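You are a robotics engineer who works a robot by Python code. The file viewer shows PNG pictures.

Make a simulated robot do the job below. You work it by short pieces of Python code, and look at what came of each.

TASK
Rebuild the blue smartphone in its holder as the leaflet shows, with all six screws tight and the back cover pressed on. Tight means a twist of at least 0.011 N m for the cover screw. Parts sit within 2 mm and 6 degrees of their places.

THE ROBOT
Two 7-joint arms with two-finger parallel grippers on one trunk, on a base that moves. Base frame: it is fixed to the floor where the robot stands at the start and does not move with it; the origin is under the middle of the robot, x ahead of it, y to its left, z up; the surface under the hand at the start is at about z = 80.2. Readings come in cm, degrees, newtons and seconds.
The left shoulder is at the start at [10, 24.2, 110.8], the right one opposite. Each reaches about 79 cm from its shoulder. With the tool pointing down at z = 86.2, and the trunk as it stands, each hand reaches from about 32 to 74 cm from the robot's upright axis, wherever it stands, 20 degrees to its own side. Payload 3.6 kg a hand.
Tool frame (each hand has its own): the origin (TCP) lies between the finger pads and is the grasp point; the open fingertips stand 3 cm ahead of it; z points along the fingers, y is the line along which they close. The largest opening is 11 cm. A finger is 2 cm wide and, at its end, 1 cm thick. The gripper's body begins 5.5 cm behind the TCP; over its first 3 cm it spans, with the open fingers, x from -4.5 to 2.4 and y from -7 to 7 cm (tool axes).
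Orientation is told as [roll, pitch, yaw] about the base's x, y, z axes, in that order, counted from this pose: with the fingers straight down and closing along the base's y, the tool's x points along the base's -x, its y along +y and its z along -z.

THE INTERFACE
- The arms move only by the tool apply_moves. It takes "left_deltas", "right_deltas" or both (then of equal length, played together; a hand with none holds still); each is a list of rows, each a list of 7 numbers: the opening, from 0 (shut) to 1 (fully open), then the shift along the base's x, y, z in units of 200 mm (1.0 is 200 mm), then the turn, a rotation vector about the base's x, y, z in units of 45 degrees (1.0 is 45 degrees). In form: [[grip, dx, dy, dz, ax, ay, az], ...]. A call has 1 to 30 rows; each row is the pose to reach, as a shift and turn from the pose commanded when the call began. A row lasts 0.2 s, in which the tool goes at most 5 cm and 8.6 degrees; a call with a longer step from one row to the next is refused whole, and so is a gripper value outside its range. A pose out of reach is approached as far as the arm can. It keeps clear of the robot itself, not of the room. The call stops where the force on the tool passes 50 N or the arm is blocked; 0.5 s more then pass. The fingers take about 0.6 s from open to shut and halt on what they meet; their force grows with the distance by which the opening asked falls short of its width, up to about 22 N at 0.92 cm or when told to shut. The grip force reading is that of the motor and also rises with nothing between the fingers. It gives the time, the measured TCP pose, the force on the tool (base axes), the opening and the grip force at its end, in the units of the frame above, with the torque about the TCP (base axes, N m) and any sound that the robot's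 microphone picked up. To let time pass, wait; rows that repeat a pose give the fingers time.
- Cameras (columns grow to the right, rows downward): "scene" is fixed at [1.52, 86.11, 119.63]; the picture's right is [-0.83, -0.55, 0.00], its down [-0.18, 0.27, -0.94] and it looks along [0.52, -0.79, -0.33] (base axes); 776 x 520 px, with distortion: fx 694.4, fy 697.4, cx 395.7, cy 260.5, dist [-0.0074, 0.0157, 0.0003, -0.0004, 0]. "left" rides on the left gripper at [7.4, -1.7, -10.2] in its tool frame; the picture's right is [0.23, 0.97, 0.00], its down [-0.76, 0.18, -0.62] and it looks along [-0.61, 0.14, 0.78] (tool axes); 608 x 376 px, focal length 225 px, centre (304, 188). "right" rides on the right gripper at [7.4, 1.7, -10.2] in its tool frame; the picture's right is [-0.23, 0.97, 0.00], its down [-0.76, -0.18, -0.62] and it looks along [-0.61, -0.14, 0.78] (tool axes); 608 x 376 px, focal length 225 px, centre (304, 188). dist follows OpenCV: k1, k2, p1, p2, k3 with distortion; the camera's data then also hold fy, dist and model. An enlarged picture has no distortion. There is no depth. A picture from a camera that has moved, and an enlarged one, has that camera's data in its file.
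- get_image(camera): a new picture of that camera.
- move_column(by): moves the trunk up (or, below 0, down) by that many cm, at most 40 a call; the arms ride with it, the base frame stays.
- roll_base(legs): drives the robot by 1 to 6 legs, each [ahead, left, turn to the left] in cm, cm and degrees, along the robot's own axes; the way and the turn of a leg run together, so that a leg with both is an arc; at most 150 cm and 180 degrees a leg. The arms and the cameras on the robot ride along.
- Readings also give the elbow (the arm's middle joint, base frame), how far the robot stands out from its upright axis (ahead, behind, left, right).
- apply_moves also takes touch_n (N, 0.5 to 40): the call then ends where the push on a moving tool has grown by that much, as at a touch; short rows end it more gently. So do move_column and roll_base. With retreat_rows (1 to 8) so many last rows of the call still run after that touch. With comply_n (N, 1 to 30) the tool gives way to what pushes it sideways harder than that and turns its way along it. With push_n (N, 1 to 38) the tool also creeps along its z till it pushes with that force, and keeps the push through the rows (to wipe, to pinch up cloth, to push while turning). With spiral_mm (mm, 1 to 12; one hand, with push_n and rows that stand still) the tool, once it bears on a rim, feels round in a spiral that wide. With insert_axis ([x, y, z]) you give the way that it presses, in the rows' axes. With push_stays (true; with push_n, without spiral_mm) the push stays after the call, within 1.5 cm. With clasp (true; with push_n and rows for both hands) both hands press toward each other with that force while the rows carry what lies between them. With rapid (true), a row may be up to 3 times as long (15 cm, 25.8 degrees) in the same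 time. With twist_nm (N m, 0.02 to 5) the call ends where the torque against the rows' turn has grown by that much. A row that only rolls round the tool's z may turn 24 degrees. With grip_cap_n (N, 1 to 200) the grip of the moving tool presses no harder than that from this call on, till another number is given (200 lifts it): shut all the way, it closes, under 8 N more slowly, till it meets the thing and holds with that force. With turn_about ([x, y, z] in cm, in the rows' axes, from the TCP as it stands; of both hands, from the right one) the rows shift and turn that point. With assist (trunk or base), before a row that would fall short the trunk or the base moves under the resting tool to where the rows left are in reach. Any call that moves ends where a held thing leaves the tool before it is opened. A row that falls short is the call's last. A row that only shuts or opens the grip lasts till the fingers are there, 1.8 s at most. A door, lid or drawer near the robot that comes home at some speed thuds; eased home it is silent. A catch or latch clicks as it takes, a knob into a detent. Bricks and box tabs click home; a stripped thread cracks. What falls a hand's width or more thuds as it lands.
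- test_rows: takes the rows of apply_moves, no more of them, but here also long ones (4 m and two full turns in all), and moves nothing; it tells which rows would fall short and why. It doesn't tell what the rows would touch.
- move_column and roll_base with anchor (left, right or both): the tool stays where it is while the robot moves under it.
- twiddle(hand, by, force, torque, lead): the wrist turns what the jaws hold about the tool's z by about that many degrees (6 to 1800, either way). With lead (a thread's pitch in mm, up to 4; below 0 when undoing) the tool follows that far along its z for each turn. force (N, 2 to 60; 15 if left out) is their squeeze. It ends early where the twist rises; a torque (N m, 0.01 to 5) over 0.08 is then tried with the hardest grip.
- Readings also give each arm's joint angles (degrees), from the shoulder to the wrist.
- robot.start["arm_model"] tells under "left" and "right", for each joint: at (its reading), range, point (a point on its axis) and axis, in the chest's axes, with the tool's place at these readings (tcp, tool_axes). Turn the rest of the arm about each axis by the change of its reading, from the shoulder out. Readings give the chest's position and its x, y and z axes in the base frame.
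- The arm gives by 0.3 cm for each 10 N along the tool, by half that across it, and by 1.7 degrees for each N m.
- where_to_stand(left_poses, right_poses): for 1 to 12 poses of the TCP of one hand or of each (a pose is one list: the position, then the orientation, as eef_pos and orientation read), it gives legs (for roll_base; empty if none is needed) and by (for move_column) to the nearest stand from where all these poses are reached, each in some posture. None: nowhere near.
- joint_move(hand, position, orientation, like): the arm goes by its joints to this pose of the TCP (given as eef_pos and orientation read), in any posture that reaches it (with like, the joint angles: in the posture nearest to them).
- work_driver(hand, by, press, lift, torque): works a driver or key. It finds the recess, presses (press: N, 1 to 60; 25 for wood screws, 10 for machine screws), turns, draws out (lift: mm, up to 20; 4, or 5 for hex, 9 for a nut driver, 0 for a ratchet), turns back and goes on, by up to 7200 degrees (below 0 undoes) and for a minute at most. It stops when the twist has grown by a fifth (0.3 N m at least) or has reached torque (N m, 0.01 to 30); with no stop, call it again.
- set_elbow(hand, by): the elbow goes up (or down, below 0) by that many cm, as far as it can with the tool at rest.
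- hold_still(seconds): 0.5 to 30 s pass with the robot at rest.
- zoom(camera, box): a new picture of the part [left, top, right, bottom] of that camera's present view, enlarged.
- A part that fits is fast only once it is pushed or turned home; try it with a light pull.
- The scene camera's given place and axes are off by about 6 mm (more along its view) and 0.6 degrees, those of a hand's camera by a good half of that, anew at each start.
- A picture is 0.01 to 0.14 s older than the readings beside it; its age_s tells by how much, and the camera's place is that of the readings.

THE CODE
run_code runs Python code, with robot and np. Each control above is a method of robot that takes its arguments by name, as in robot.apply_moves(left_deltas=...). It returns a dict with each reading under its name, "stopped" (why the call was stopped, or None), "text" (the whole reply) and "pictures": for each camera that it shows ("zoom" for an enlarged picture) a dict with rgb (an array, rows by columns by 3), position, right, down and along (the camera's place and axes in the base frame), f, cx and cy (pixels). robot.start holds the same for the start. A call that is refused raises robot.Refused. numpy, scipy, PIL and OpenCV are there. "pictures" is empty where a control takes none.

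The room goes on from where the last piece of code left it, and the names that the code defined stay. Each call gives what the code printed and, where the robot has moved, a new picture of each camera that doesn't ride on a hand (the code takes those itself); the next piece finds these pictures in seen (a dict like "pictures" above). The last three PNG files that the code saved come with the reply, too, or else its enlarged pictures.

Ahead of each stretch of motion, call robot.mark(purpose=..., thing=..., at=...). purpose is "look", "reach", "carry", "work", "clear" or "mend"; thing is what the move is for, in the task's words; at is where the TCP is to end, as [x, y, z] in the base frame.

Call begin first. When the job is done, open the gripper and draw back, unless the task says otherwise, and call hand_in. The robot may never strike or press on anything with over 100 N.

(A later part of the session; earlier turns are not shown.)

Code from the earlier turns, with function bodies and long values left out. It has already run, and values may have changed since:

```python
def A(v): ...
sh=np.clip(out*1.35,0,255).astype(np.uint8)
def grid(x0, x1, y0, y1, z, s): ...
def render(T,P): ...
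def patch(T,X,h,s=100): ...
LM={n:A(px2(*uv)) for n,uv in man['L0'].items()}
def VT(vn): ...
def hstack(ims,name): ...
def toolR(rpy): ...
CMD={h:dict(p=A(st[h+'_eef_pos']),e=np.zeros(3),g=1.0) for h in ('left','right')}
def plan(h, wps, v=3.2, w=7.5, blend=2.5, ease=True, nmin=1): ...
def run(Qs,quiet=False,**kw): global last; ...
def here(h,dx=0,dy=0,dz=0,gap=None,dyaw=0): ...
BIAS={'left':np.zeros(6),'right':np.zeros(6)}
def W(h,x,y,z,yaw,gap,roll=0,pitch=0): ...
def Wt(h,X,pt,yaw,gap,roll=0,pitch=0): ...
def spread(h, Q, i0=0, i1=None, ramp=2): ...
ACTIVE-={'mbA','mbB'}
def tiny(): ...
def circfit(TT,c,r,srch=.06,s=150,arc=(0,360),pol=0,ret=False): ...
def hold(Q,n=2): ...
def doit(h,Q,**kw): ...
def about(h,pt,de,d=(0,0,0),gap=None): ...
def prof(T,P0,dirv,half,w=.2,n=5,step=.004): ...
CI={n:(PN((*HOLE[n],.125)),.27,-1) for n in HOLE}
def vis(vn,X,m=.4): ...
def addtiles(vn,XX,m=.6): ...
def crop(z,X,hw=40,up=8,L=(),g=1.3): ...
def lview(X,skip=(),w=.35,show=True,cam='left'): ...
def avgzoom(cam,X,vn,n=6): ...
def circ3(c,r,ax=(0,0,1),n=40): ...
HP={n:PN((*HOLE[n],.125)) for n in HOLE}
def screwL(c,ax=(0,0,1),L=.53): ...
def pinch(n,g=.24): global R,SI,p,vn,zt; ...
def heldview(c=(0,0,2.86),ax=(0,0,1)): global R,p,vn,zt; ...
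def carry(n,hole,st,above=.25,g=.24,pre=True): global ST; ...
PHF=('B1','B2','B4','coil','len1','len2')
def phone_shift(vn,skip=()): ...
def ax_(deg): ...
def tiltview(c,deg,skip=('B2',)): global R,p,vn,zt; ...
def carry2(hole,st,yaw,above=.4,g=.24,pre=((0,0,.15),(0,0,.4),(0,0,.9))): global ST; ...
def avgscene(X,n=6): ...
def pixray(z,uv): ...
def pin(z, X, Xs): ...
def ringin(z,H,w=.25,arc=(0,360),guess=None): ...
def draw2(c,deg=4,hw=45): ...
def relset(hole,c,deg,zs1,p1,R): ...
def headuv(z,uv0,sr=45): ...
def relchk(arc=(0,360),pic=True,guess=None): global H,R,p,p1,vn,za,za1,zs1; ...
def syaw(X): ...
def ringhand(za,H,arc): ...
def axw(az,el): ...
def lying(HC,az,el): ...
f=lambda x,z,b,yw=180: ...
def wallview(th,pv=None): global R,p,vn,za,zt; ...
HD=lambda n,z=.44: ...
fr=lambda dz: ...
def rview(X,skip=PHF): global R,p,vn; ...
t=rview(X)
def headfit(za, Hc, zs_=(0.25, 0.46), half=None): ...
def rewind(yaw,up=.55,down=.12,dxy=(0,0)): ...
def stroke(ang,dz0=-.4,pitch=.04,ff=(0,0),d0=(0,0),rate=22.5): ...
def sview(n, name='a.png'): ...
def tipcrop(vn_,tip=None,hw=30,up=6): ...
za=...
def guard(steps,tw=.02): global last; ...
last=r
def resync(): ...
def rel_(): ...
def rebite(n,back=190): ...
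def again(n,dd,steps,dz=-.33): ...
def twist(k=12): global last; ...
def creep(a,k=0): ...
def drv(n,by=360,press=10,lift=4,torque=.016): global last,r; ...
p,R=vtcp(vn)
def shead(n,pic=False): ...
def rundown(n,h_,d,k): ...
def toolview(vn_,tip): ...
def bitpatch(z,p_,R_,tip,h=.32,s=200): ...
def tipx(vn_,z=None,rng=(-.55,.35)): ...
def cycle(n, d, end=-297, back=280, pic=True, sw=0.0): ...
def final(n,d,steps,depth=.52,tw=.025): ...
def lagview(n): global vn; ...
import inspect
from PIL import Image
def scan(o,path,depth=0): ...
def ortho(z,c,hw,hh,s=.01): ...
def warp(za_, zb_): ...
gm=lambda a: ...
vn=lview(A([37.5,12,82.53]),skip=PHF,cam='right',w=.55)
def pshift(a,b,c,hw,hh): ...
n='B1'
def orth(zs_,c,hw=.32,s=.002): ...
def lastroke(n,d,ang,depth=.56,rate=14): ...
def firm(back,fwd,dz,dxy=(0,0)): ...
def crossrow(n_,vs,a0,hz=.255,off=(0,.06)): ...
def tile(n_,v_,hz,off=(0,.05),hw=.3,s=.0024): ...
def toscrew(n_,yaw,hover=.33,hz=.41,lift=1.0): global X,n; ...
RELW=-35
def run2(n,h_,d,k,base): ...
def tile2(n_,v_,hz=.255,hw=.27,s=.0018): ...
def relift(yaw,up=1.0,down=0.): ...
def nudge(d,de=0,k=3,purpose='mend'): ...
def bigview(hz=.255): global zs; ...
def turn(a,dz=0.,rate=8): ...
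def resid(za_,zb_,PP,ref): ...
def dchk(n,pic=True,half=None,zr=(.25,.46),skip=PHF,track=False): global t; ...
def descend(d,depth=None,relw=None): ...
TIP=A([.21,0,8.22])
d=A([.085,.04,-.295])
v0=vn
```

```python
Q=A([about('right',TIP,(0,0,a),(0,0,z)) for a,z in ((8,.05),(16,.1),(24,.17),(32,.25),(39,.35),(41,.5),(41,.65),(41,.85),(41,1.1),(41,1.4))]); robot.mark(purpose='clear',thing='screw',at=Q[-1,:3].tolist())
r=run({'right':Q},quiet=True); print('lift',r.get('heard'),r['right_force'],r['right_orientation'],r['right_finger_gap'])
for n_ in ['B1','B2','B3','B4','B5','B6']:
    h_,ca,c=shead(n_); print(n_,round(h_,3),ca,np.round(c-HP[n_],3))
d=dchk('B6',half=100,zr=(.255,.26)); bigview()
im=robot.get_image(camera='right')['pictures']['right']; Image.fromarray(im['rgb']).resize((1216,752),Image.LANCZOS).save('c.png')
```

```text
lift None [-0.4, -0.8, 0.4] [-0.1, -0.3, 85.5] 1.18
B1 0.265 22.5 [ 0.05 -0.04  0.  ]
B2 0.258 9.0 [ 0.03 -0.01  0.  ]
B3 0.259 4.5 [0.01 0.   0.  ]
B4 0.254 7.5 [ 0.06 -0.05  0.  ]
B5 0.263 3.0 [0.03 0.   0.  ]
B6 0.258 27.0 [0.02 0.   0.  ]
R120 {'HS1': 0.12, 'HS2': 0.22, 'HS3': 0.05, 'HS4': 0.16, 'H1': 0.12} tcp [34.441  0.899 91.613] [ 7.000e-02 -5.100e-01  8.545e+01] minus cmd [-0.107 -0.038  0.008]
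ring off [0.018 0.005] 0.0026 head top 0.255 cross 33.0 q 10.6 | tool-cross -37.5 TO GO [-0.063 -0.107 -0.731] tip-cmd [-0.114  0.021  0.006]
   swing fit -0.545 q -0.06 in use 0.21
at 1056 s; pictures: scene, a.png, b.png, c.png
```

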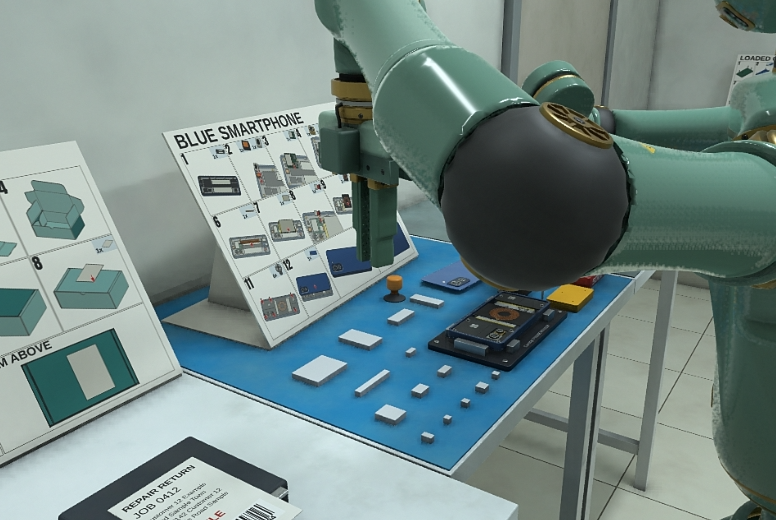

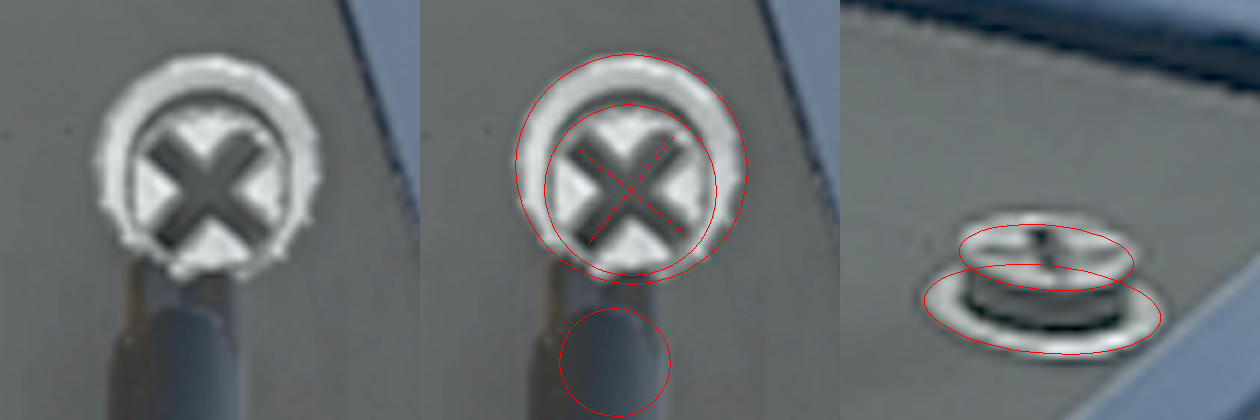

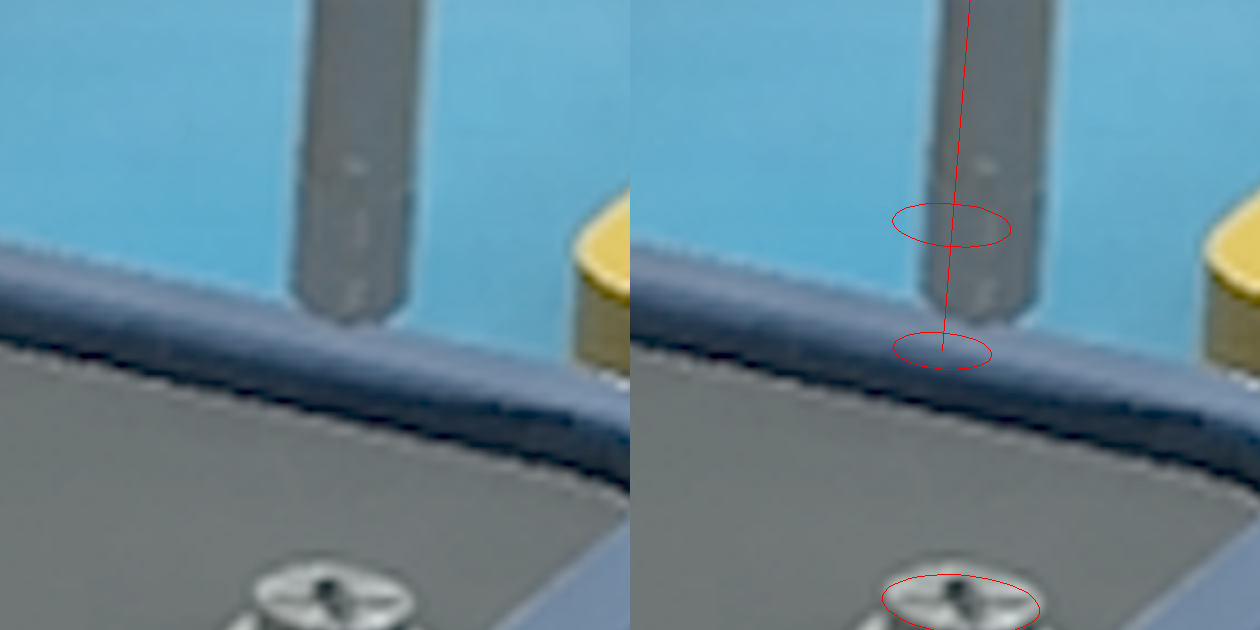

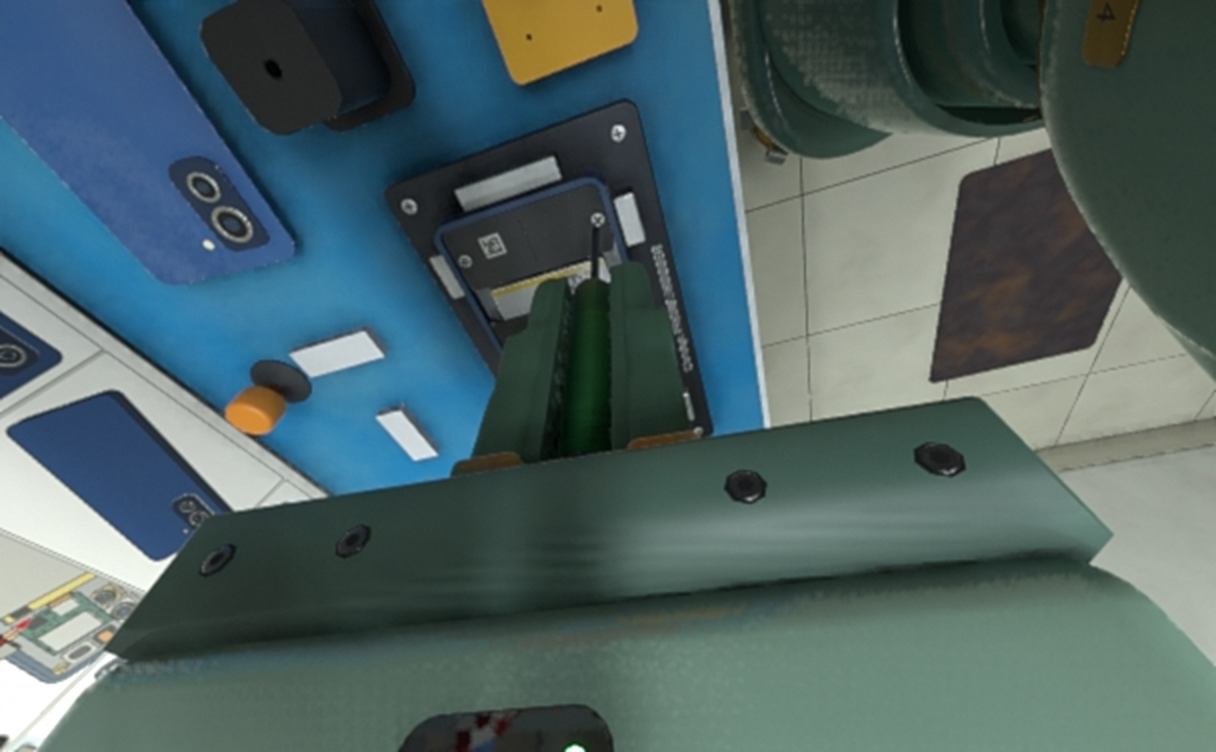

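```python
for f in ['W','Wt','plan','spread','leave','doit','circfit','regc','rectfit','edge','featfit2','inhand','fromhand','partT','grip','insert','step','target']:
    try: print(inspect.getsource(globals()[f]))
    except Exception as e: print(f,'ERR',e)
print(CMD['right'],BIAS); print([k for k in ACTIVE]); print({k:np.round(v,2) for k,v in LM.items() if k in ('flash','lens1','lens2')})
tiny()
```

```text
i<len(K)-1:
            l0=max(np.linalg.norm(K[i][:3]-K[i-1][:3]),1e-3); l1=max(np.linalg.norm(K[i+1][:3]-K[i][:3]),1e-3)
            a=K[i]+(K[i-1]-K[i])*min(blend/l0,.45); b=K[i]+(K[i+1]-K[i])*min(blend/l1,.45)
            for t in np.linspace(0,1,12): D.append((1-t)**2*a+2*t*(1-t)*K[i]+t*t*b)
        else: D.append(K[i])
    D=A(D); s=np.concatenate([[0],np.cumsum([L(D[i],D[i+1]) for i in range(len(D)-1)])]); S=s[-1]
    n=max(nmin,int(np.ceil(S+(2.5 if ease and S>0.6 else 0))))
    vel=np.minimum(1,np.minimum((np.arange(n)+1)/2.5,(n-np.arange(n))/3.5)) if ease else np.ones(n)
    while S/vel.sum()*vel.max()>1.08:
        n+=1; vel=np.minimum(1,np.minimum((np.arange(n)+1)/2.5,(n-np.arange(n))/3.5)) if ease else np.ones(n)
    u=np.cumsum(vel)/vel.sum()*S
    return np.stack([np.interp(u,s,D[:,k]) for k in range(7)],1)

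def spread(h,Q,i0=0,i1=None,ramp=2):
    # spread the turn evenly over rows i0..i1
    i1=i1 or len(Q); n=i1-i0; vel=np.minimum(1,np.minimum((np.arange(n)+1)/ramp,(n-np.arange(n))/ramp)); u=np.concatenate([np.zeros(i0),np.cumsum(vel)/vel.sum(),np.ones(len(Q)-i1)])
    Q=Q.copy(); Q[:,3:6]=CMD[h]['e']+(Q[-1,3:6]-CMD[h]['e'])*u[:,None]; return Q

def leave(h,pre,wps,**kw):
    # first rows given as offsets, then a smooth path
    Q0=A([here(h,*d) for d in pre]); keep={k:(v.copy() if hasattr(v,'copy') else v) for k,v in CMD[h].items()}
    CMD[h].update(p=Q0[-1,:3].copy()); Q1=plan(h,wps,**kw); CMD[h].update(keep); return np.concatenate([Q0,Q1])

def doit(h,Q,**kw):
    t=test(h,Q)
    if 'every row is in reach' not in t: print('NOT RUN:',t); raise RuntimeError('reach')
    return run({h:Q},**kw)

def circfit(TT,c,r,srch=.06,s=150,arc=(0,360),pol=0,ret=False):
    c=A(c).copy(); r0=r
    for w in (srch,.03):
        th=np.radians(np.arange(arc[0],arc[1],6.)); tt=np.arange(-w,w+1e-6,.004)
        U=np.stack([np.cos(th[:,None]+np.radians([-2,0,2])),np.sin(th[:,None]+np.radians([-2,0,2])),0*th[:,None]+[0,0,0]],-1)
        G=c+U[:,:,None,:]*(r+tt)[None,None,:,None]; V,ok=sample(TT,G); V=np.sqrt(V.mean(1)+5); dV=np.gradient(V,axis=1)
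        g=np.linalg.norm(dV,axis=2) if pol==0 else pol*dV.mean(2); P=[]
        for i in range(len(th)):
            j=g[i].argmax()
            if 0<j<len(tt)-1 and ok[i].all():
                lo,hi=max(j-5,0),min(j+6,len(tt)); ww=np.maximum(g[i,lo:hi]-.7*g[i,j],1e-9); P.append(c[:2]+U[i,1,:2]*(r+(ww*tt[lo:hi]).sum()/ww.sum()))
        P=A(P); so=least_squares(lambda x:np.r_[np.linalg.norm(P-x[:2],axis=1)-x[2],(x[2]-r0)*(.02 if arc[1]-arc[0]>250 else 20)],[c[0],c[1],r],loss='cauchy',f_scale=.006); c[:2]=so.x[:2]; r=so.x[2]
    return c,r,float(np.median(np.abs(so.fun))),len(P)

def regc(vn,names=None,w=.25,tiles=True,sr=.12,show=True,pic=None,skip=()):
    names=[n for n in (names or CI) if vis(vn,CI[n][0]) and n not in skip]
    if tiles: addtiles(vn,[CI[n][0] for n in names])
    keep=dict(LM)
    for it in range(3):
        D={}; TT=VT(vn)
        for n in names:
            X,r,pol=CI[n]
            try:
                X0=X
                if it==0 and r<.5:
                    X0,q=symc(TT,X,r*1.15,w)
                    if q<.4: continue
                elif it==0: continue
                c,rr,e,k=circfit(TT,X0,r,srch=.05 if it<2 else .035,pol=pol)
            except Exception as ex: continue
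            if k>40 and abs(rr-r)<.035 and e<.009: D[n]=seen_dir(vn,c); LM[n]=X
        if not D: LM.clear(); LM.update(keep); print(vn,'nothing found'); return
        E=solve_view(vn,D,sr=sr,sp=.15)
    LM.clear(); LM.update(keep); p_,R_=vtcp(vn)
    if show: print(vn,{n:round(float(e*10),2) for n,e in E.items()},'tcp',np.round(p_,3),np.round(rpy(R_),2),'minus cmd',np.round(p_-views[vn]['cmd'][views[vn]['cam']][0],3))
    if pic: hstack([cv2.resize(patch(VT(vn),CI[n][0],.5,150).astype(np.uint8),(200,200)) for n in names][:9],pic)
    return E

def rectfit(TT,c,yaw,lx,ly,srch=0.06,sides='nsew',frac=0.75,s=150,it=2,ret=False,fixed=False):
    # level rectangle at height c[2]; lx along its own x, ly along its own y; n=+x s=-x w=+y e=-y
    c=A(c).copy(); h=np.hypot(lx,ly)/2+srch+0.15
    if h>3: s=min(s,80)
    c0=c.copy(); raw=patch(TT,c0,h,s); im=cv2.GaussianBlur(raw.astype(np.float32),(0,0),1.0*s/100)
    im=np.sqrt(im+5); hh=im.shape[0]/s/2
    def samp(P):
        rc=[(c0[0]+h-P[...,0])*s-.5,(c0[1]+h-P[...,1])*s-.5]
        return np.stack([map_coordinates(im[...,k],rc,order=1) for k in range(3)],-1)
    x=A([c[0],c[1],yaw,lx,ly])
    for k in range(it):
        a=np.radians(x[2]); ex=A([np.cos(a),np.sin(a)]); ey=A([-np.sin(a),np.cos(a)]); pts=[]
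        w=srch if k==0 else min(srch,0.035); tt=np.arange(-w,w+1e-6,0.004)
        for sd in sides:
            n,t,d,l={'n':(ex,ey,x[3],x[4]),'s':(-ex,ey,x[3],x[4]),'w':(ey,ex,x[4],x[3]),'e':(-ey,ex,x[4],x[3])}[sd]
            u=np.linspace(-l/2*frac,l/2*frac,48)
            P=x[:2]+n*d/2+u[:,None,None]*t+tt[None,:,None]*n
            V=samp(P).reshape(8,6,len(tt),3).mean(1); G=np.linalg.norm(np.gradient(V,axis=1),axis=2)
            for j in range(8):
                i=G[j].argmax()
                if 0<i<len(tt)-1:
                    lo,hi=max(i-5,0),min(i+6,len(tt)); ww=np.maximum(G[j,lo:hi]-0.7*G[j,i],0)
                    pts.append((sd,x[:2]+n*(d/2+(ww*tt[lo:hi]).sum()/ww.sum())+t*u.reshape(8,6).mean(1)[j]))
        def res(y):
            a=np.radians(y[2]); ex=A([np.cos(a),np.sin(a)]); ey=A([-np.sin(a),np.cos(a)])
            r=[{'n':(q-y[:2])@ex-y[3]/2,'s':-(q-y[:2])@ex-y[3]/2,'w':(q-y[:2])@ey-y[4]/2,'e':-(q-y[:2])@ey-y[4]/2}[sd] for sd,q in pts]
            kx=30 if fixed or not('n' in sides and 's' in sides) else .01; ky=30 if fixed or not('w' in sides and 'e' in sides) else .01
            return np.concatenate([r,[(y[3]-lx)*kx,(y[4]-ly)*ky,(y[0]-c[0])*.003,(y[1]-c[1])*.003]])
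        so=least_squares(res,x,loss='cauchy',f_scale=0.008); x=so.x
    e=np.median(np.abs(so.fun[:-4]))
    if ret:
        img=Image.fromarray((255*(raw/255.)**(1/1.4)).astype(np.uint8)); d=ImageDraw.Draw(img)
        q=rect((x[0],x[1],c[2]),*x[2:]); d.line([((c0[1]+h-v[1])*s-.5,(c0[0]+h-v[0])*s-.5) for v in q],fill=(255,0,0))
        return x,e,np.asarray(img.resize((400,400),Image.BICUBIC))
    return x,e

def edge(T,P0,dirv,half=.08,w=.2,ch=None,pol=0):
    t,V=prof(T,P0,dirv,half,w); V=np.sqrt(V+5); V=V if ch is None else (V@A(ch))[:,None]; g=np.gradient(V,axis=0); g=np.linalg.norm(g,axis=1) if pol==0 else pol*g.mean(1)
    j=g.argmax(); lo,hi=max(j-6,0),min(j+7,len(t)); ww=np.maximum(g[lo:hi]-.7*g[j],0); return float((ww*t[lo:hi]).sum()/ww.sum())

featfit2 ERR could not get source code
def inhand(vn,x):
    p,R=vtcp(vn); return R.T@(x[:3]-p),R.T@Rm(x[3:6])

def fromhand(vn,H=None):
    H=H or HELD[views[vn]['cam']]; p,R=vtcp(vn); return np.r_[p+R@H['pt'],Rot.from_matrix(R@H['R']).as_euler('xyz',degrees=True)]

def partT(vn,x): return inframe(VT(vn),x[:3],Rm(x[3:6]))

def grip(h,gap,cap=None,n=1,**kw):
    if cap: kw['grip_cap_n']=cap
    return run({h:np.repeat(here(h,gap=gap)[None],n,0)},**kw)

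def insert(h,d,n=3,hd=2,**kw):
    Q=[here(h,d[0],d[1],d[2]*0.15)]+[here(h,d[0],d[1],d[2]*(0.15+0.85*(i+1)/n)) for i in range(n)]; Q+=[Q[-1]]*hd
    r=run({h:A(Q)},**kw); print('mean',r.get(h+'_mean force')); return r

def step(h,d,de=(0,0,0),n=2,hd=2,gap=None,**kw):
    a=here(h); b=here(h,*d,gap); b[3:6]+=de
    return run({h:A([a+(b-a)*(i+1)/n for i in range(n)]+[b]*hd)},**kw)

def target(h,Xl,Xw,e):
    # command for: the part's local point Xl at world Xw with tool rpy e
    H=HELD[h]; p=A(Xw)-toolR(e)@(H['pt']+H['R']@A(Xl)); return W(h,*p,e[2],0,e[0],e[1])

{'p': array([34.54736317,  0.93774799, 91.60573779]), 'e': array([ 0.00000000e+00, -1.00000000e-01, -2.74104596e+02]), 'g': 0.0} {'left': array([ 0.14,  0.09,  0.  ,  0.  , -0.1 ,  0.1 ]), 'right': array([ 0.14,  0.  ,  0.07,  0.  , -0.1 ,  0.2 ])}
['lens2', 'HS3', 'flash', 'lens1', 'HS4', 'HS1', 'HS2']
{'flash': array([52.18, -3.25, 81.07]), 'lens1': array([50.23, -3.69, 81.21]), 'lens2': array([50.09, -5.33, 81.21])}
at 1056 s; pictures: n.png
```

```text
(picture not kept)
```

```python
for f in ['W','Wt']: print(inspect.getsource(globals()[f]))
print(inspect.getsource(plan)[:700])
print({k:(np.round(v[0],2),v[1]) for k,v in CI.items()},PHF)
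SHOLE=A([41.96,-7.46,84.8])
z_=avgzoom('right',SHOLE,vn,4); c,rr,e,k=circfit([z_],SHOLE,.245,srch=.2,pol=1); print('hole',np.round(c,3),rr,e,k)
a1=crop(z_,c,hw=70,up=4,g=2.2,L=[circ3(c,rr)])
zs=avgscene(t+[0,0,1.5],4); L=[[t+R@A([.16,0,0]),p+R@A([.37,0,4.])],[t+R@A([.16,0,0]),p+R@A([.37*4/8.2,0,4.])]]
hstack([a1,crop(zs,t+[0,0,1.5],hw=140,up=2,g=1.6,L=L)],'a.png')
zz_=robot.zoom(camera='scene',box=[400,225,590,352])['pictures']['zoom']; Image.fromarray(gm(zz_['rgb'])).save('b.png')
```

```text
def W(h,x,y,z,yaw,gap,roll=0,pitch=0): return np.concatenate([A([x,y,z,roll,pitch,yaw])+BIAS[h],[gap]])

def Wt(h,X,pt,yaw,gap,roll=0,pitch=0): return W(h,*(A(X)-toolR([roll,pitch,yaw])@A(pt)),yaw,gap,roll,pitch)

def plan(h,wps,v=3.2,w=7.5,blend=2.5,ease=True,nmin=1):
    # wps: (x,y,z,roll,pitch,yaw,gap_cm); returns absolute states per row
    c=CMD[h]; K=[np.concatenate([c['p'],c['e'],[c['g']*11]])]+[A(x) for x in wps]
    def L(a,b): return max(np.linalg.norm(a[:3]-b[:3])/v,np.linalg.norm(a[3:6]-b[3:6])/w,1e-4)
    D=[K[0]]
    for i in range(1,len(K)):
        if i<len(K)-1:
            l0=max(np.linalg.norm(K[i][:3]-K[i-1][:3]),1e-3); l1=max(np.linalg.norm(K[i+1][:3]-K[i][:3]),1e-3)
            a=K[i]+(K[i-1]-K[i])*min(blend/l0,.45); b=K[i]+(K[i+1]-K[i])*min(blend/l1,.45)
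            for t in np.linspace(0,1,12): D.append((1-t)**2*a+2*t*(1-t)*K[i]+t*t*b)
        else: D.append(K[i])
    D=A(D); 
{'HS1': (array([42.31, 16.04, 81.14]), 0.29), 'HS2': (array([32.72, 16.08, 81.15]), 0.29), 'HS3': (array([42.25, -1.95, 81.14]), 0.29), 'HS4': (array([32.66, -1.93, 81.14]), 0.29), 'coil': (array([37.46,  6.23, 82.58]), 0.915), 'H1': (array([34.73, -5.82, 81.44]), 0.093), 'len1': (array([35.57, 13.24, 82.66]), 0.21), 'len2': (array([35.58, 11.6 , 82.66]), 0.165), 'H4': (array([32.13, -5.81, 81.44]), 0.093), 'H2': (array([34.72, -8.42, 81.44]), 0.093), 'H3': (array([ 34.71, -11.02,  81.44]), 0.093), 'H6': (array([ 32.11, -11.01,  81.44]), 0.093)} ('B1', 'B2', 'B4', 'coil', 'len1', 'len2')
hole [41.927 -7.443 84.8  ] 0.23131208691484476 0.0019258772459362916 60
at 1056 s; pictures: a.png, b.png
```

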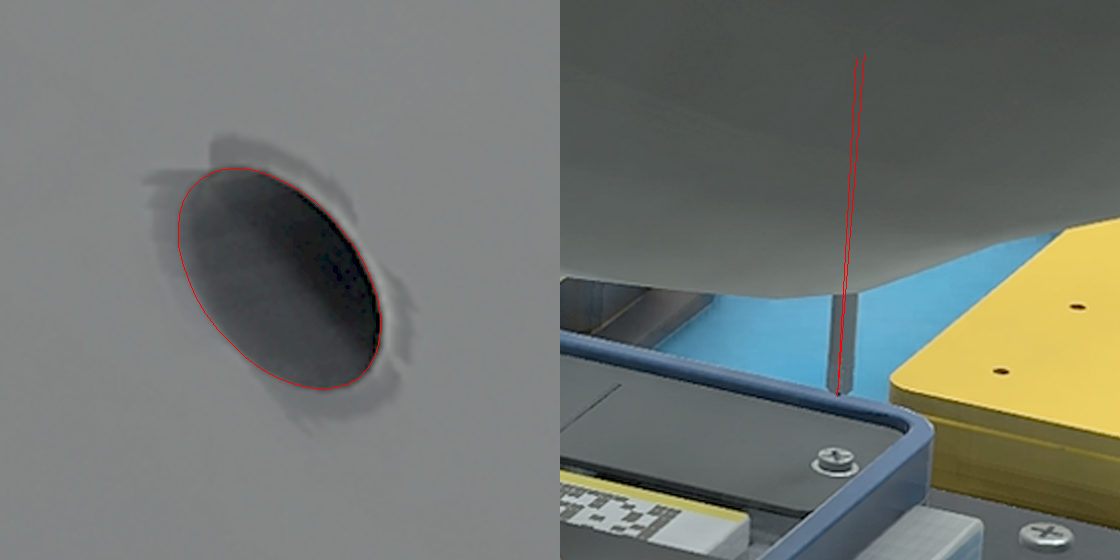

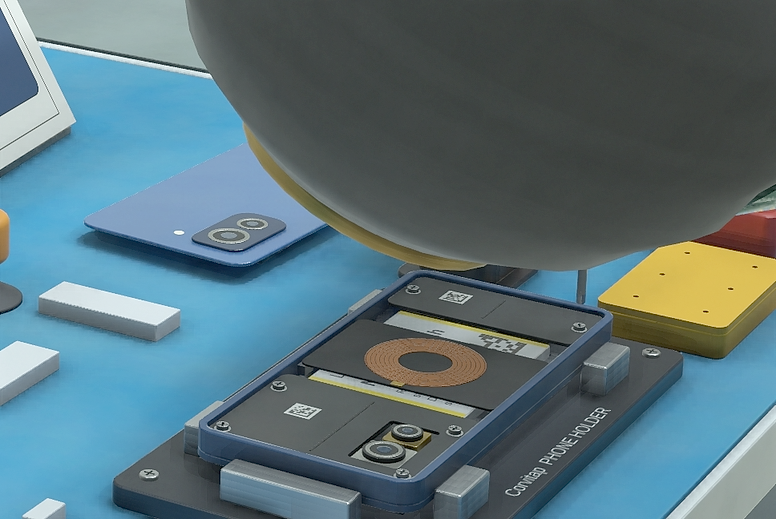

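```python
TIP=A([.37,0,8.2]); SHOLE=A([41.93,-7.445,84.8]); YD=-274.3
f=lambda dz,dx=0,dy=0:Wt('right',SHOLE+[dx,dy,dz],TIP,YD,0,0,-2)
robot.mark(purpose='carry',thing='screwdriver',at=f(-4.15)[:3].tolist())
w0=here('right',1.0,-1.1,2.7)
Q=hold(plan('right',[w0,f(1.5,-1.0,1.1),f(.45)],blend=1.8,v=2.6),1); print(len(Q))
tips=A([q[:3]+toolR(q[3:6])@TIP for q in Q]); print(np.round(tips,1))
doit('right',Q)
def holechk():
    global vn,p,R,t,za
    t=rview(SHOLE); za=avgzoom('right',SHOLE,vn,4); az=np.degrees(np.arctan2(R[1,0],R[0,0]))
    c,rr,e,k=circfit([za],SHOLE,.231,srch=.2,pol=1,arc=(az-125,az+100)); print('hole',np.round(c,3),round(rr,3),round(e,4),k,'TO GO',np.round(c-t,3),tipx(vn,za,rng=(-.1,.7)))
    L=[circ3(c,rr),circ3(t,.125)]; hstack([crop(za,c+[0,0,.15],hw=45,up=7,g=2.4),crop(za,c+[0,0,.15],hw=45,up=7,g=2.4,L=L)],'a.png'); return c-t
d=holechk()
```

```text
9
[[34.8  0.3 84.2]
 [35.5 -0.4 85.6]
 [36.8 -1.9 86.2]
 [38.3 -3.4 86.2]
 [39.7 -4.9 86.3]
 [41.  -6.3 86.2]
 [41.7 -7.1 85.7]
 [42.1 -7.4 85.3]
 [42.1 -7.4 85.3]]
t 1058.2 stop=None | right p[41.98, -7.39, 93.55] o[0.0, -1.9, 85.6] F[-0.3, -0.1, 0.0] gap 1.18 gf 21.7 right joints allow a turn about the tool's z of: [60.0, -310.0]
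R121 {'HS3': 0.21, 'HS4': 0.34, 'H1': 0.04, 'H4': 0.07, 'H2': 0.04, 'H3': 0.09, 'H6': 0.05} tcp [41.916 -7.305 93.609] [ 0.11 -1.86 85.59] minus cmd [-0.16   0.056  0.081]
hole [41.912 -7.4   84.8  ] 0.231 0.0013 38 TO GO [ 0.02   0.008 -0.601] (0.3200000000000004, -0.12775324285030365)
at 1058 s; pictures: scene, a.png
```

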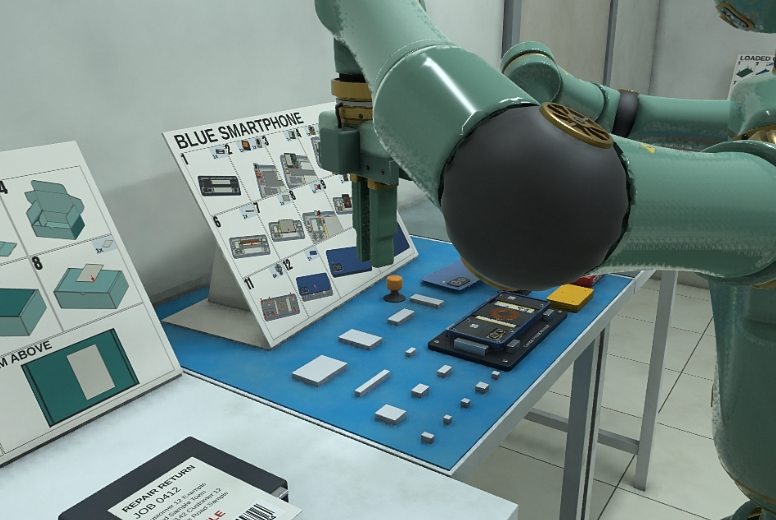

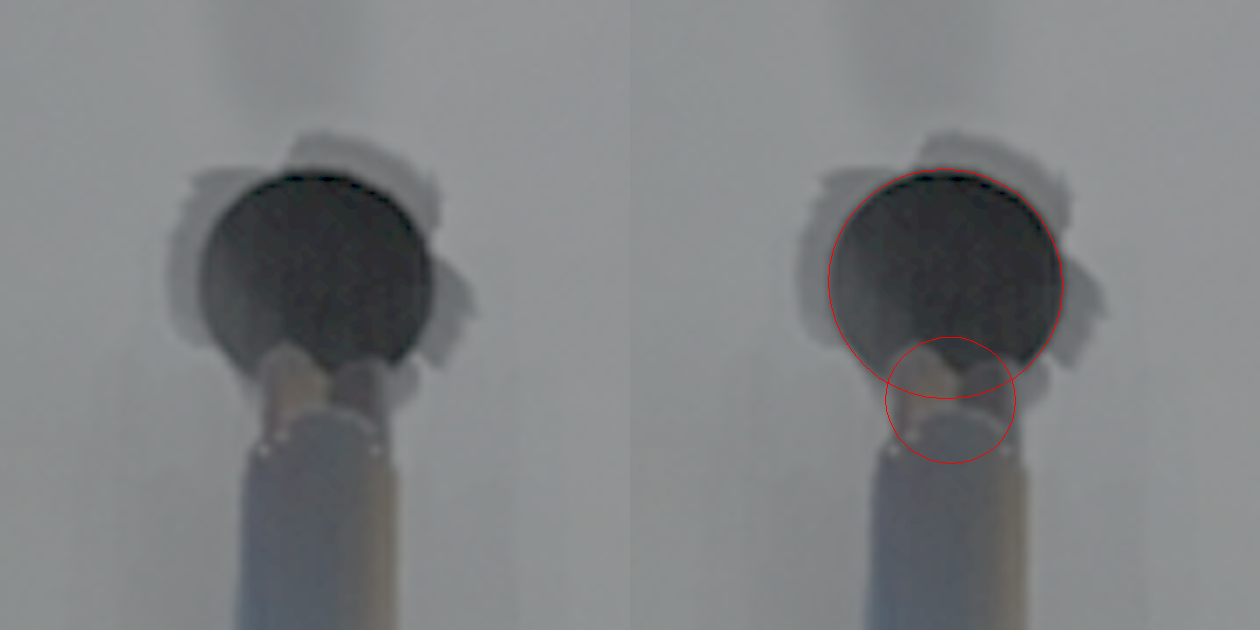

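```python
Q=A([here('right',.015,.015,-z) for z in (.3,.7,1.2,1.7,2.2,2.7,3.2,3.7,4.15,4.5,4.72,4.8)])
r=doit('right',Q,touch_n=4.); print(r['stopped'],r['right_force'],r.get('heard'),r['right_eef_pos'])
im=robot.get_image(camera='right')['pictures']['right']; Image.fromarray(gm(im['rgb'])).resize((1216,752),Image.LANCZOS).save('a.png')
```

```text
t 1061.1 stop=None | right p[42.07, -7.38, 88.59] o[-0.1, -1.9, 85.6] F[0.6, 0.6, -0.7] gap 1.18 gf 22.0 right joints allow a turn about the tool's z of: [50.0, -320.0]
None [0.6, 0.6, -0.7] None [42.07, -7.38, 88.59]
at 1061 s; pictures: scene, a.png
```

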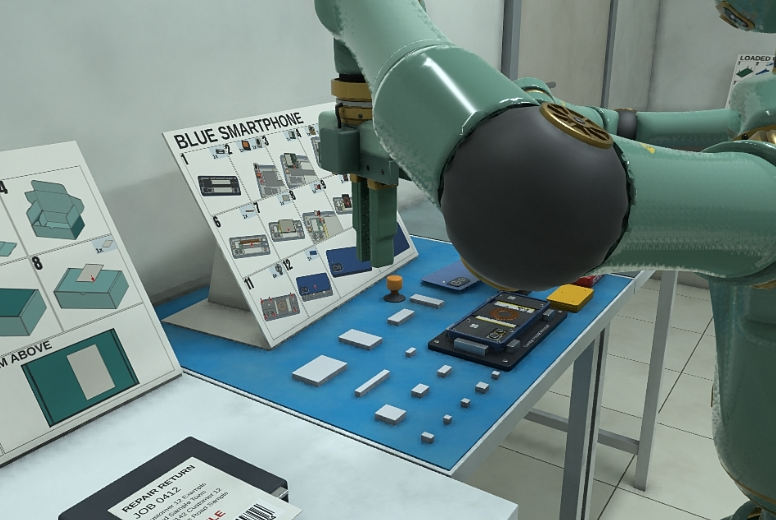

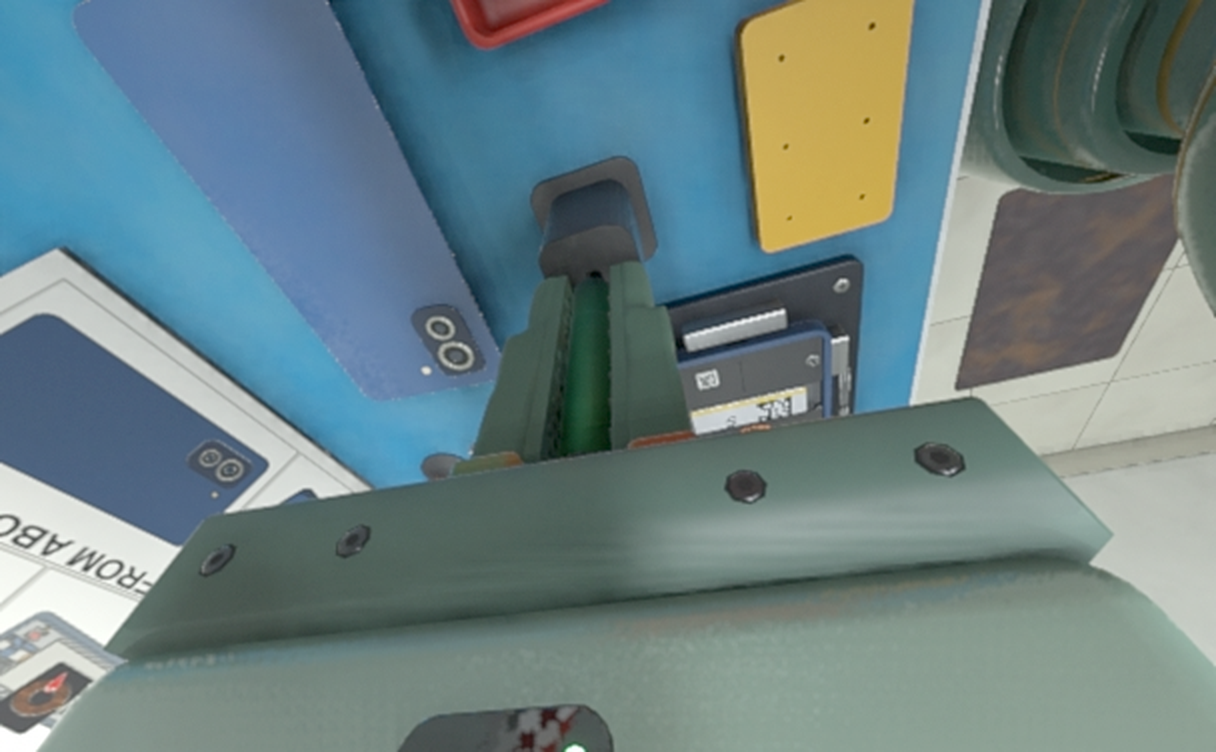

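```python
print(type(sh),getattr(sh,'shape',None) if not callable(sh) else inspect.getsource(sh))
vn=lview(A([51.2,-10,81.08]),skip=PHF,cam='right',w=.55)
zc=avgscene(A([50.5,-4,81.]),6); Image.fromarray(gm(zc['rgb'])).resize((1552,1038),Image.LANCZOS).save('a.png')
zl=robot.zoom(camera='scene',box=[250,225,400,326])['pictures']['zoom']; Image.fromarray(zl['rgb']).resize((1552,1038),Image.LANCZOS).save('b.png')
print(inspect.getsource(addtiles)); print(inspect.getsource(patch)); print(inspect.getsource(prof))
```

```text
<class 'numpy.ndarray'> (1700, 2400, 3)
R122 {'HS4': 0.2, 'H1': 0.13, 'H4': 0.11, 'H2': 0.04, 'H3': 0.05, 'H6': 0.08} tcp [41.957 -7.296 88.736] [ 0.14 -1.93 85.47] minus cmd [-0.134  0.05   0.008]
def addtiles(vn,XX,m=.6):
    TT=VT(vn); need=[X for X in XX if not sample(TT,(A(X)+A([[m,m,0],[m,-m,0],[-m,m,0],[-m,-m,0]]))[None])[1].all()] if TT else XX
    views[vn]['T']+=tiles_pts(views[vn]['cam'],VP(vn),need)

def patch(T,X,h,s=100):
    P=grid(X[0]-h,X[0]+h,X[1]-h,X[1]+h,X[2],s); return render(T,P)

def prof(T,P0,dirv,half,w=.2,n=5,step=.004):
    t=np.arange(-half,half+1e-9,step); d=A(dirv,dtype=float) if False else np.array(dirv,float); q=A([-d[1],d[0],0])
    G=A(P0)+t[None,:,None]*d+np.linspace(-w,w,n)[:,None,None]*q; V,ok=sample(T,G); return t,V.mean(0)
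at 1061 s; pictures: a.png, b.png
```

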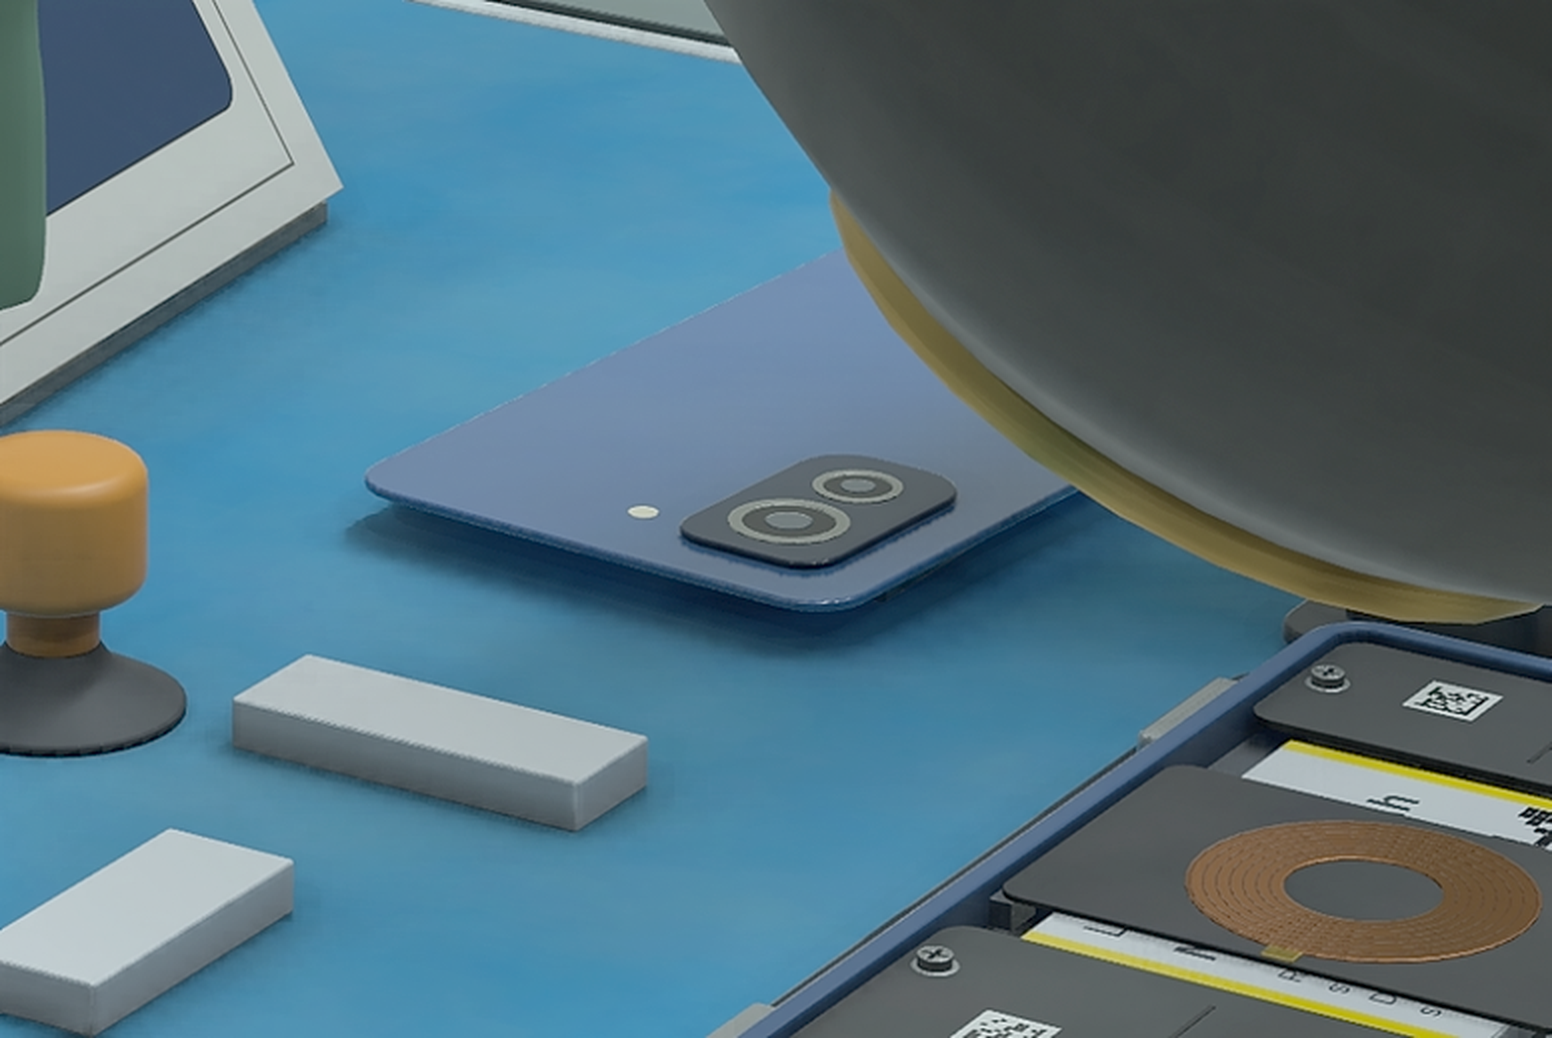

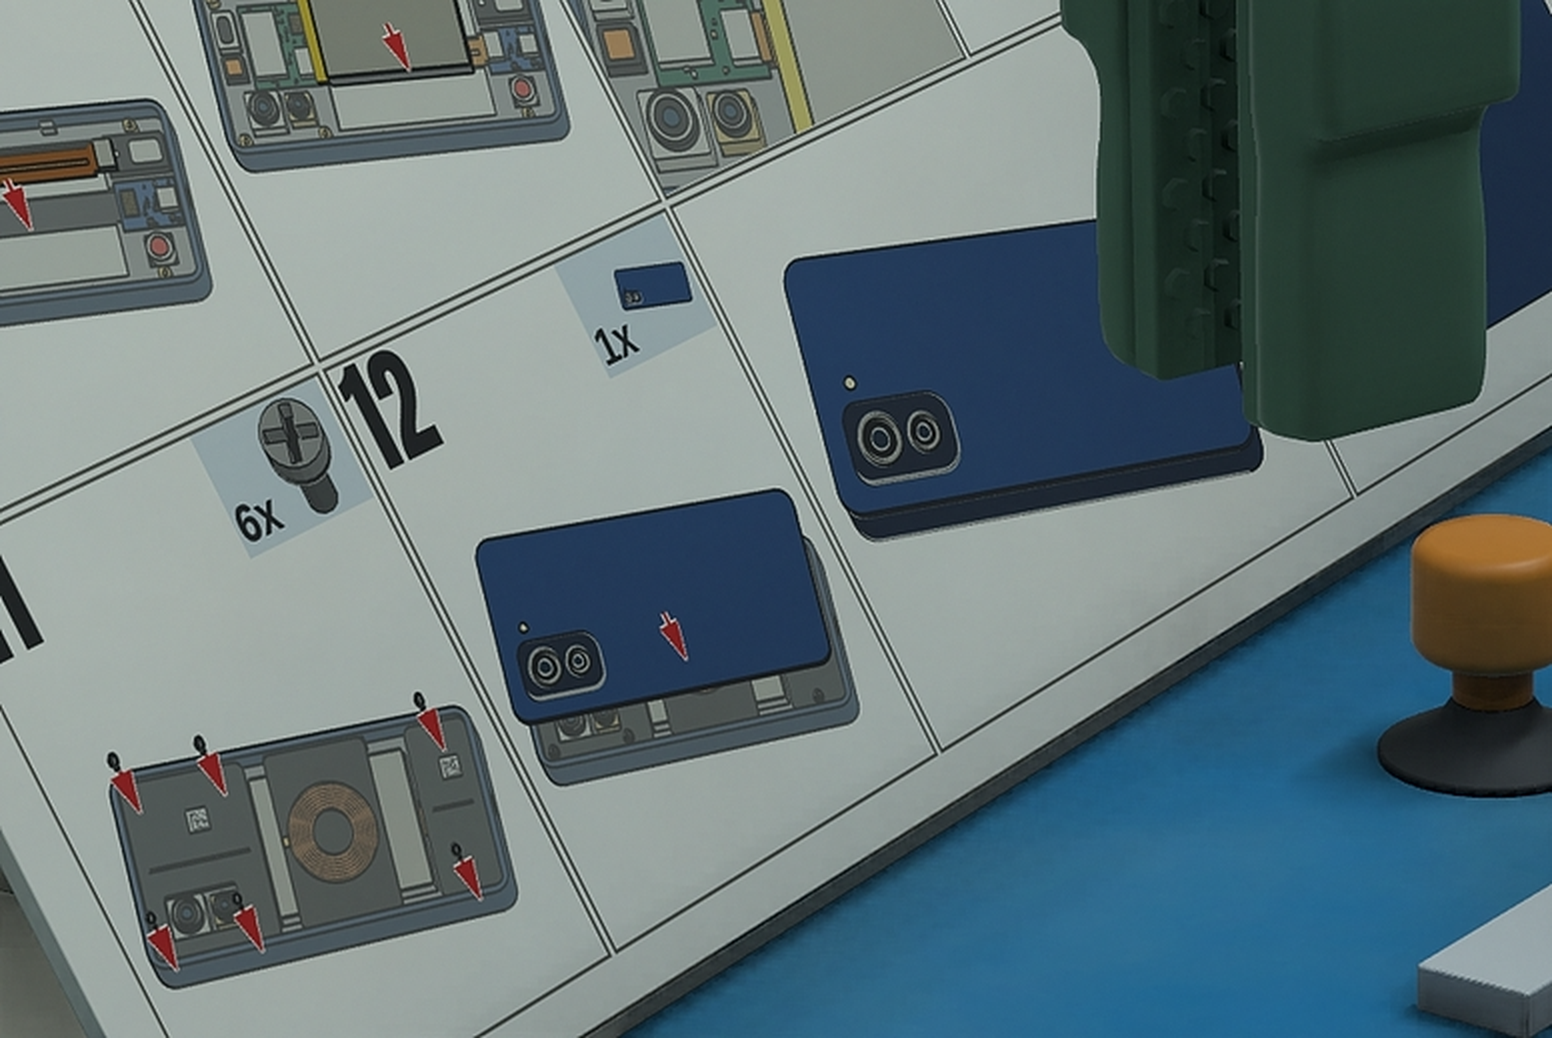

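```python
CV=A([51.6,-9.9,81.08]); cy=-4.
def cvpts(c,yaw,lx=7.7,ly=16.3):
    a=np.radians(yaw); ex=A([np.cos(a),np.sin(a),0]); ey=A([-np.sin(a),np.cos(a),0])
    return [A(c)+ex*u*lx/2+ey*v*ly/2 for u in (-1,0,1) for v in np.linspace(-1,1,7) if abs(u)==1 or abs(v)==1]
addtiles(vn,[q for q in cvpts(CV,cy) if vis(vn,q)]+[LM['lens1'],LM['lens2'],LM['flash']],m=.9); print(len(VT(vn)))
im=render(VT(vn),grid(45.5,57.5,-19.5,-.5,81.08,70)); Image.fromarray(gm(im)).save('a.png')
for nm_,r0 in (('lens1',.62),('lens2',.47),('flash',.16)):
    for TT,lab in ((VT(vn),'hand'),([zc],'scene')):
        try: c,rr,e,k=circfit(TT,LM[nm_],r0,srch=.08,pol=-1); print(nm_,lab,np.round(c,3),round(rr,3),round(e,4),k)
        except Exception as ex: print(nm_,lab,'fail')
```

```text
18
lens1 hand [50.251 -3.681 81.207] 0.601 0.0065 50
lens1 scene [50.231 -3.684 81.207] 0.707 0.0073 35
lens2 hand [50.11  -5.319 81.206] 0.448 0.0056 50
lens2 scene [50.091 -5.335 81.206] 0.562 0.0025 24
flash hand [52.135 -3.28  81.066] 0.205 0.0017 60
flash scene [52.184 -3.282 81.066] 0.205 0.0052 53
at 1061 s; pictures: a.png
```

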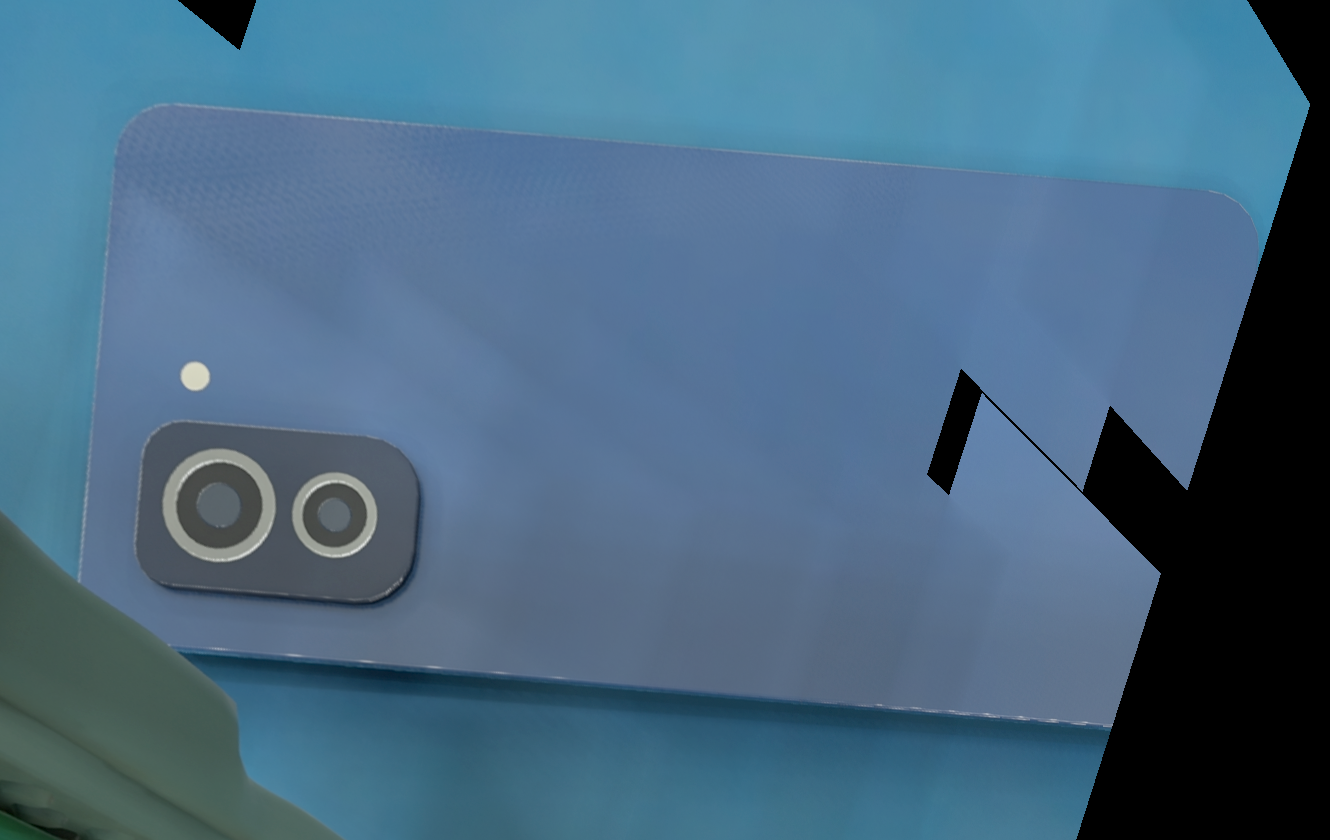

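```python
CY=-4.75; CV=A([51.58,-10.02,81.08]); YC=-270+CY
ey=A([-np.sin(np.radians(CY)),np.cos(np.radians(CY)),0]); G=CV+ey*.2
robot.mark(purpose='clear',thing='screwdriver',at=(CMD['right']['p']+[0,-3.3,3]).tolist())
r=run({'right':A([here('right',gap=2.2),here('right',gap=5.)])},quiet=True); print(r.get('heard'),r['right_finger_gap'],r['right_force'])
im=robot.get_image(camera='right')['pictures']['right']; Image.fromarray(gm(im['rgb'])).save('b.png')
hov=W('right',G[0],G[1],81.08+3+.75,YC,9.2)
w1=here('right',0,-3.5,3.0,9.2); w2=hov.copy(); w2[:3]+=[-.3,-.9,6.2]
Q=plan('right',[w1,w2,hov],blend=1.6,v=3.); Q=spread('right',Q,1,len(Q)-2); Q[:,6]=9.2; Q[0,6]=7.5; Q=hold(Q,1)
print(np.round(Q[:,[0,1,2,4,5,6]],1))
```

```text
None 5.0 [0.1, 0.1, 0.1]
[[ 4.210e+01 -8.200e+00  8.940e+01 -2.100e+00 -2.741e+02  7.500e+00]
 [ 4.210e+01 -9.900e+00  9.090e+01 -1.900e+00 -2.741e+02  9.200e+00]
 [ 4.420e+01 -1.080e+01  9.160e+01 -1.500e+00 -2.742e+02  9.200e+00]
 [ 4.690e+01 -1.080e+01  9.140e+01 -1.100e+00 -2.743e+02  9.200e+00]
 [ 4.970e+01 -1.070e+01  9.120e+01 -7.000e-01 -2.744e+02  9.200e+00]
 [ 5.150e+01 -1.050e+01  8.960e+01 -3.000e-01 -2.745e+02  9.200e+00]
 [ 5.160e+01 -1.020e+01  8.720e+01 -1.000e-01 -2.746e+02  9.200e+00]
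 [ 5.170e+01 -9.900e+00  8.570e+01 -1.000e-01 -2.746e+02  9.200e+00]
 [ 5.170e+01 -9.800e+00  8.490e+01 -1.000e-01 -2.746e+02  9.200e+00]
 [ 5.170e+01 -9.800e+00  8.490e+01 -1.000e-01 -2.746e+02  9.200e+00]]
at 1062 s; pictures: scene, b.png
```

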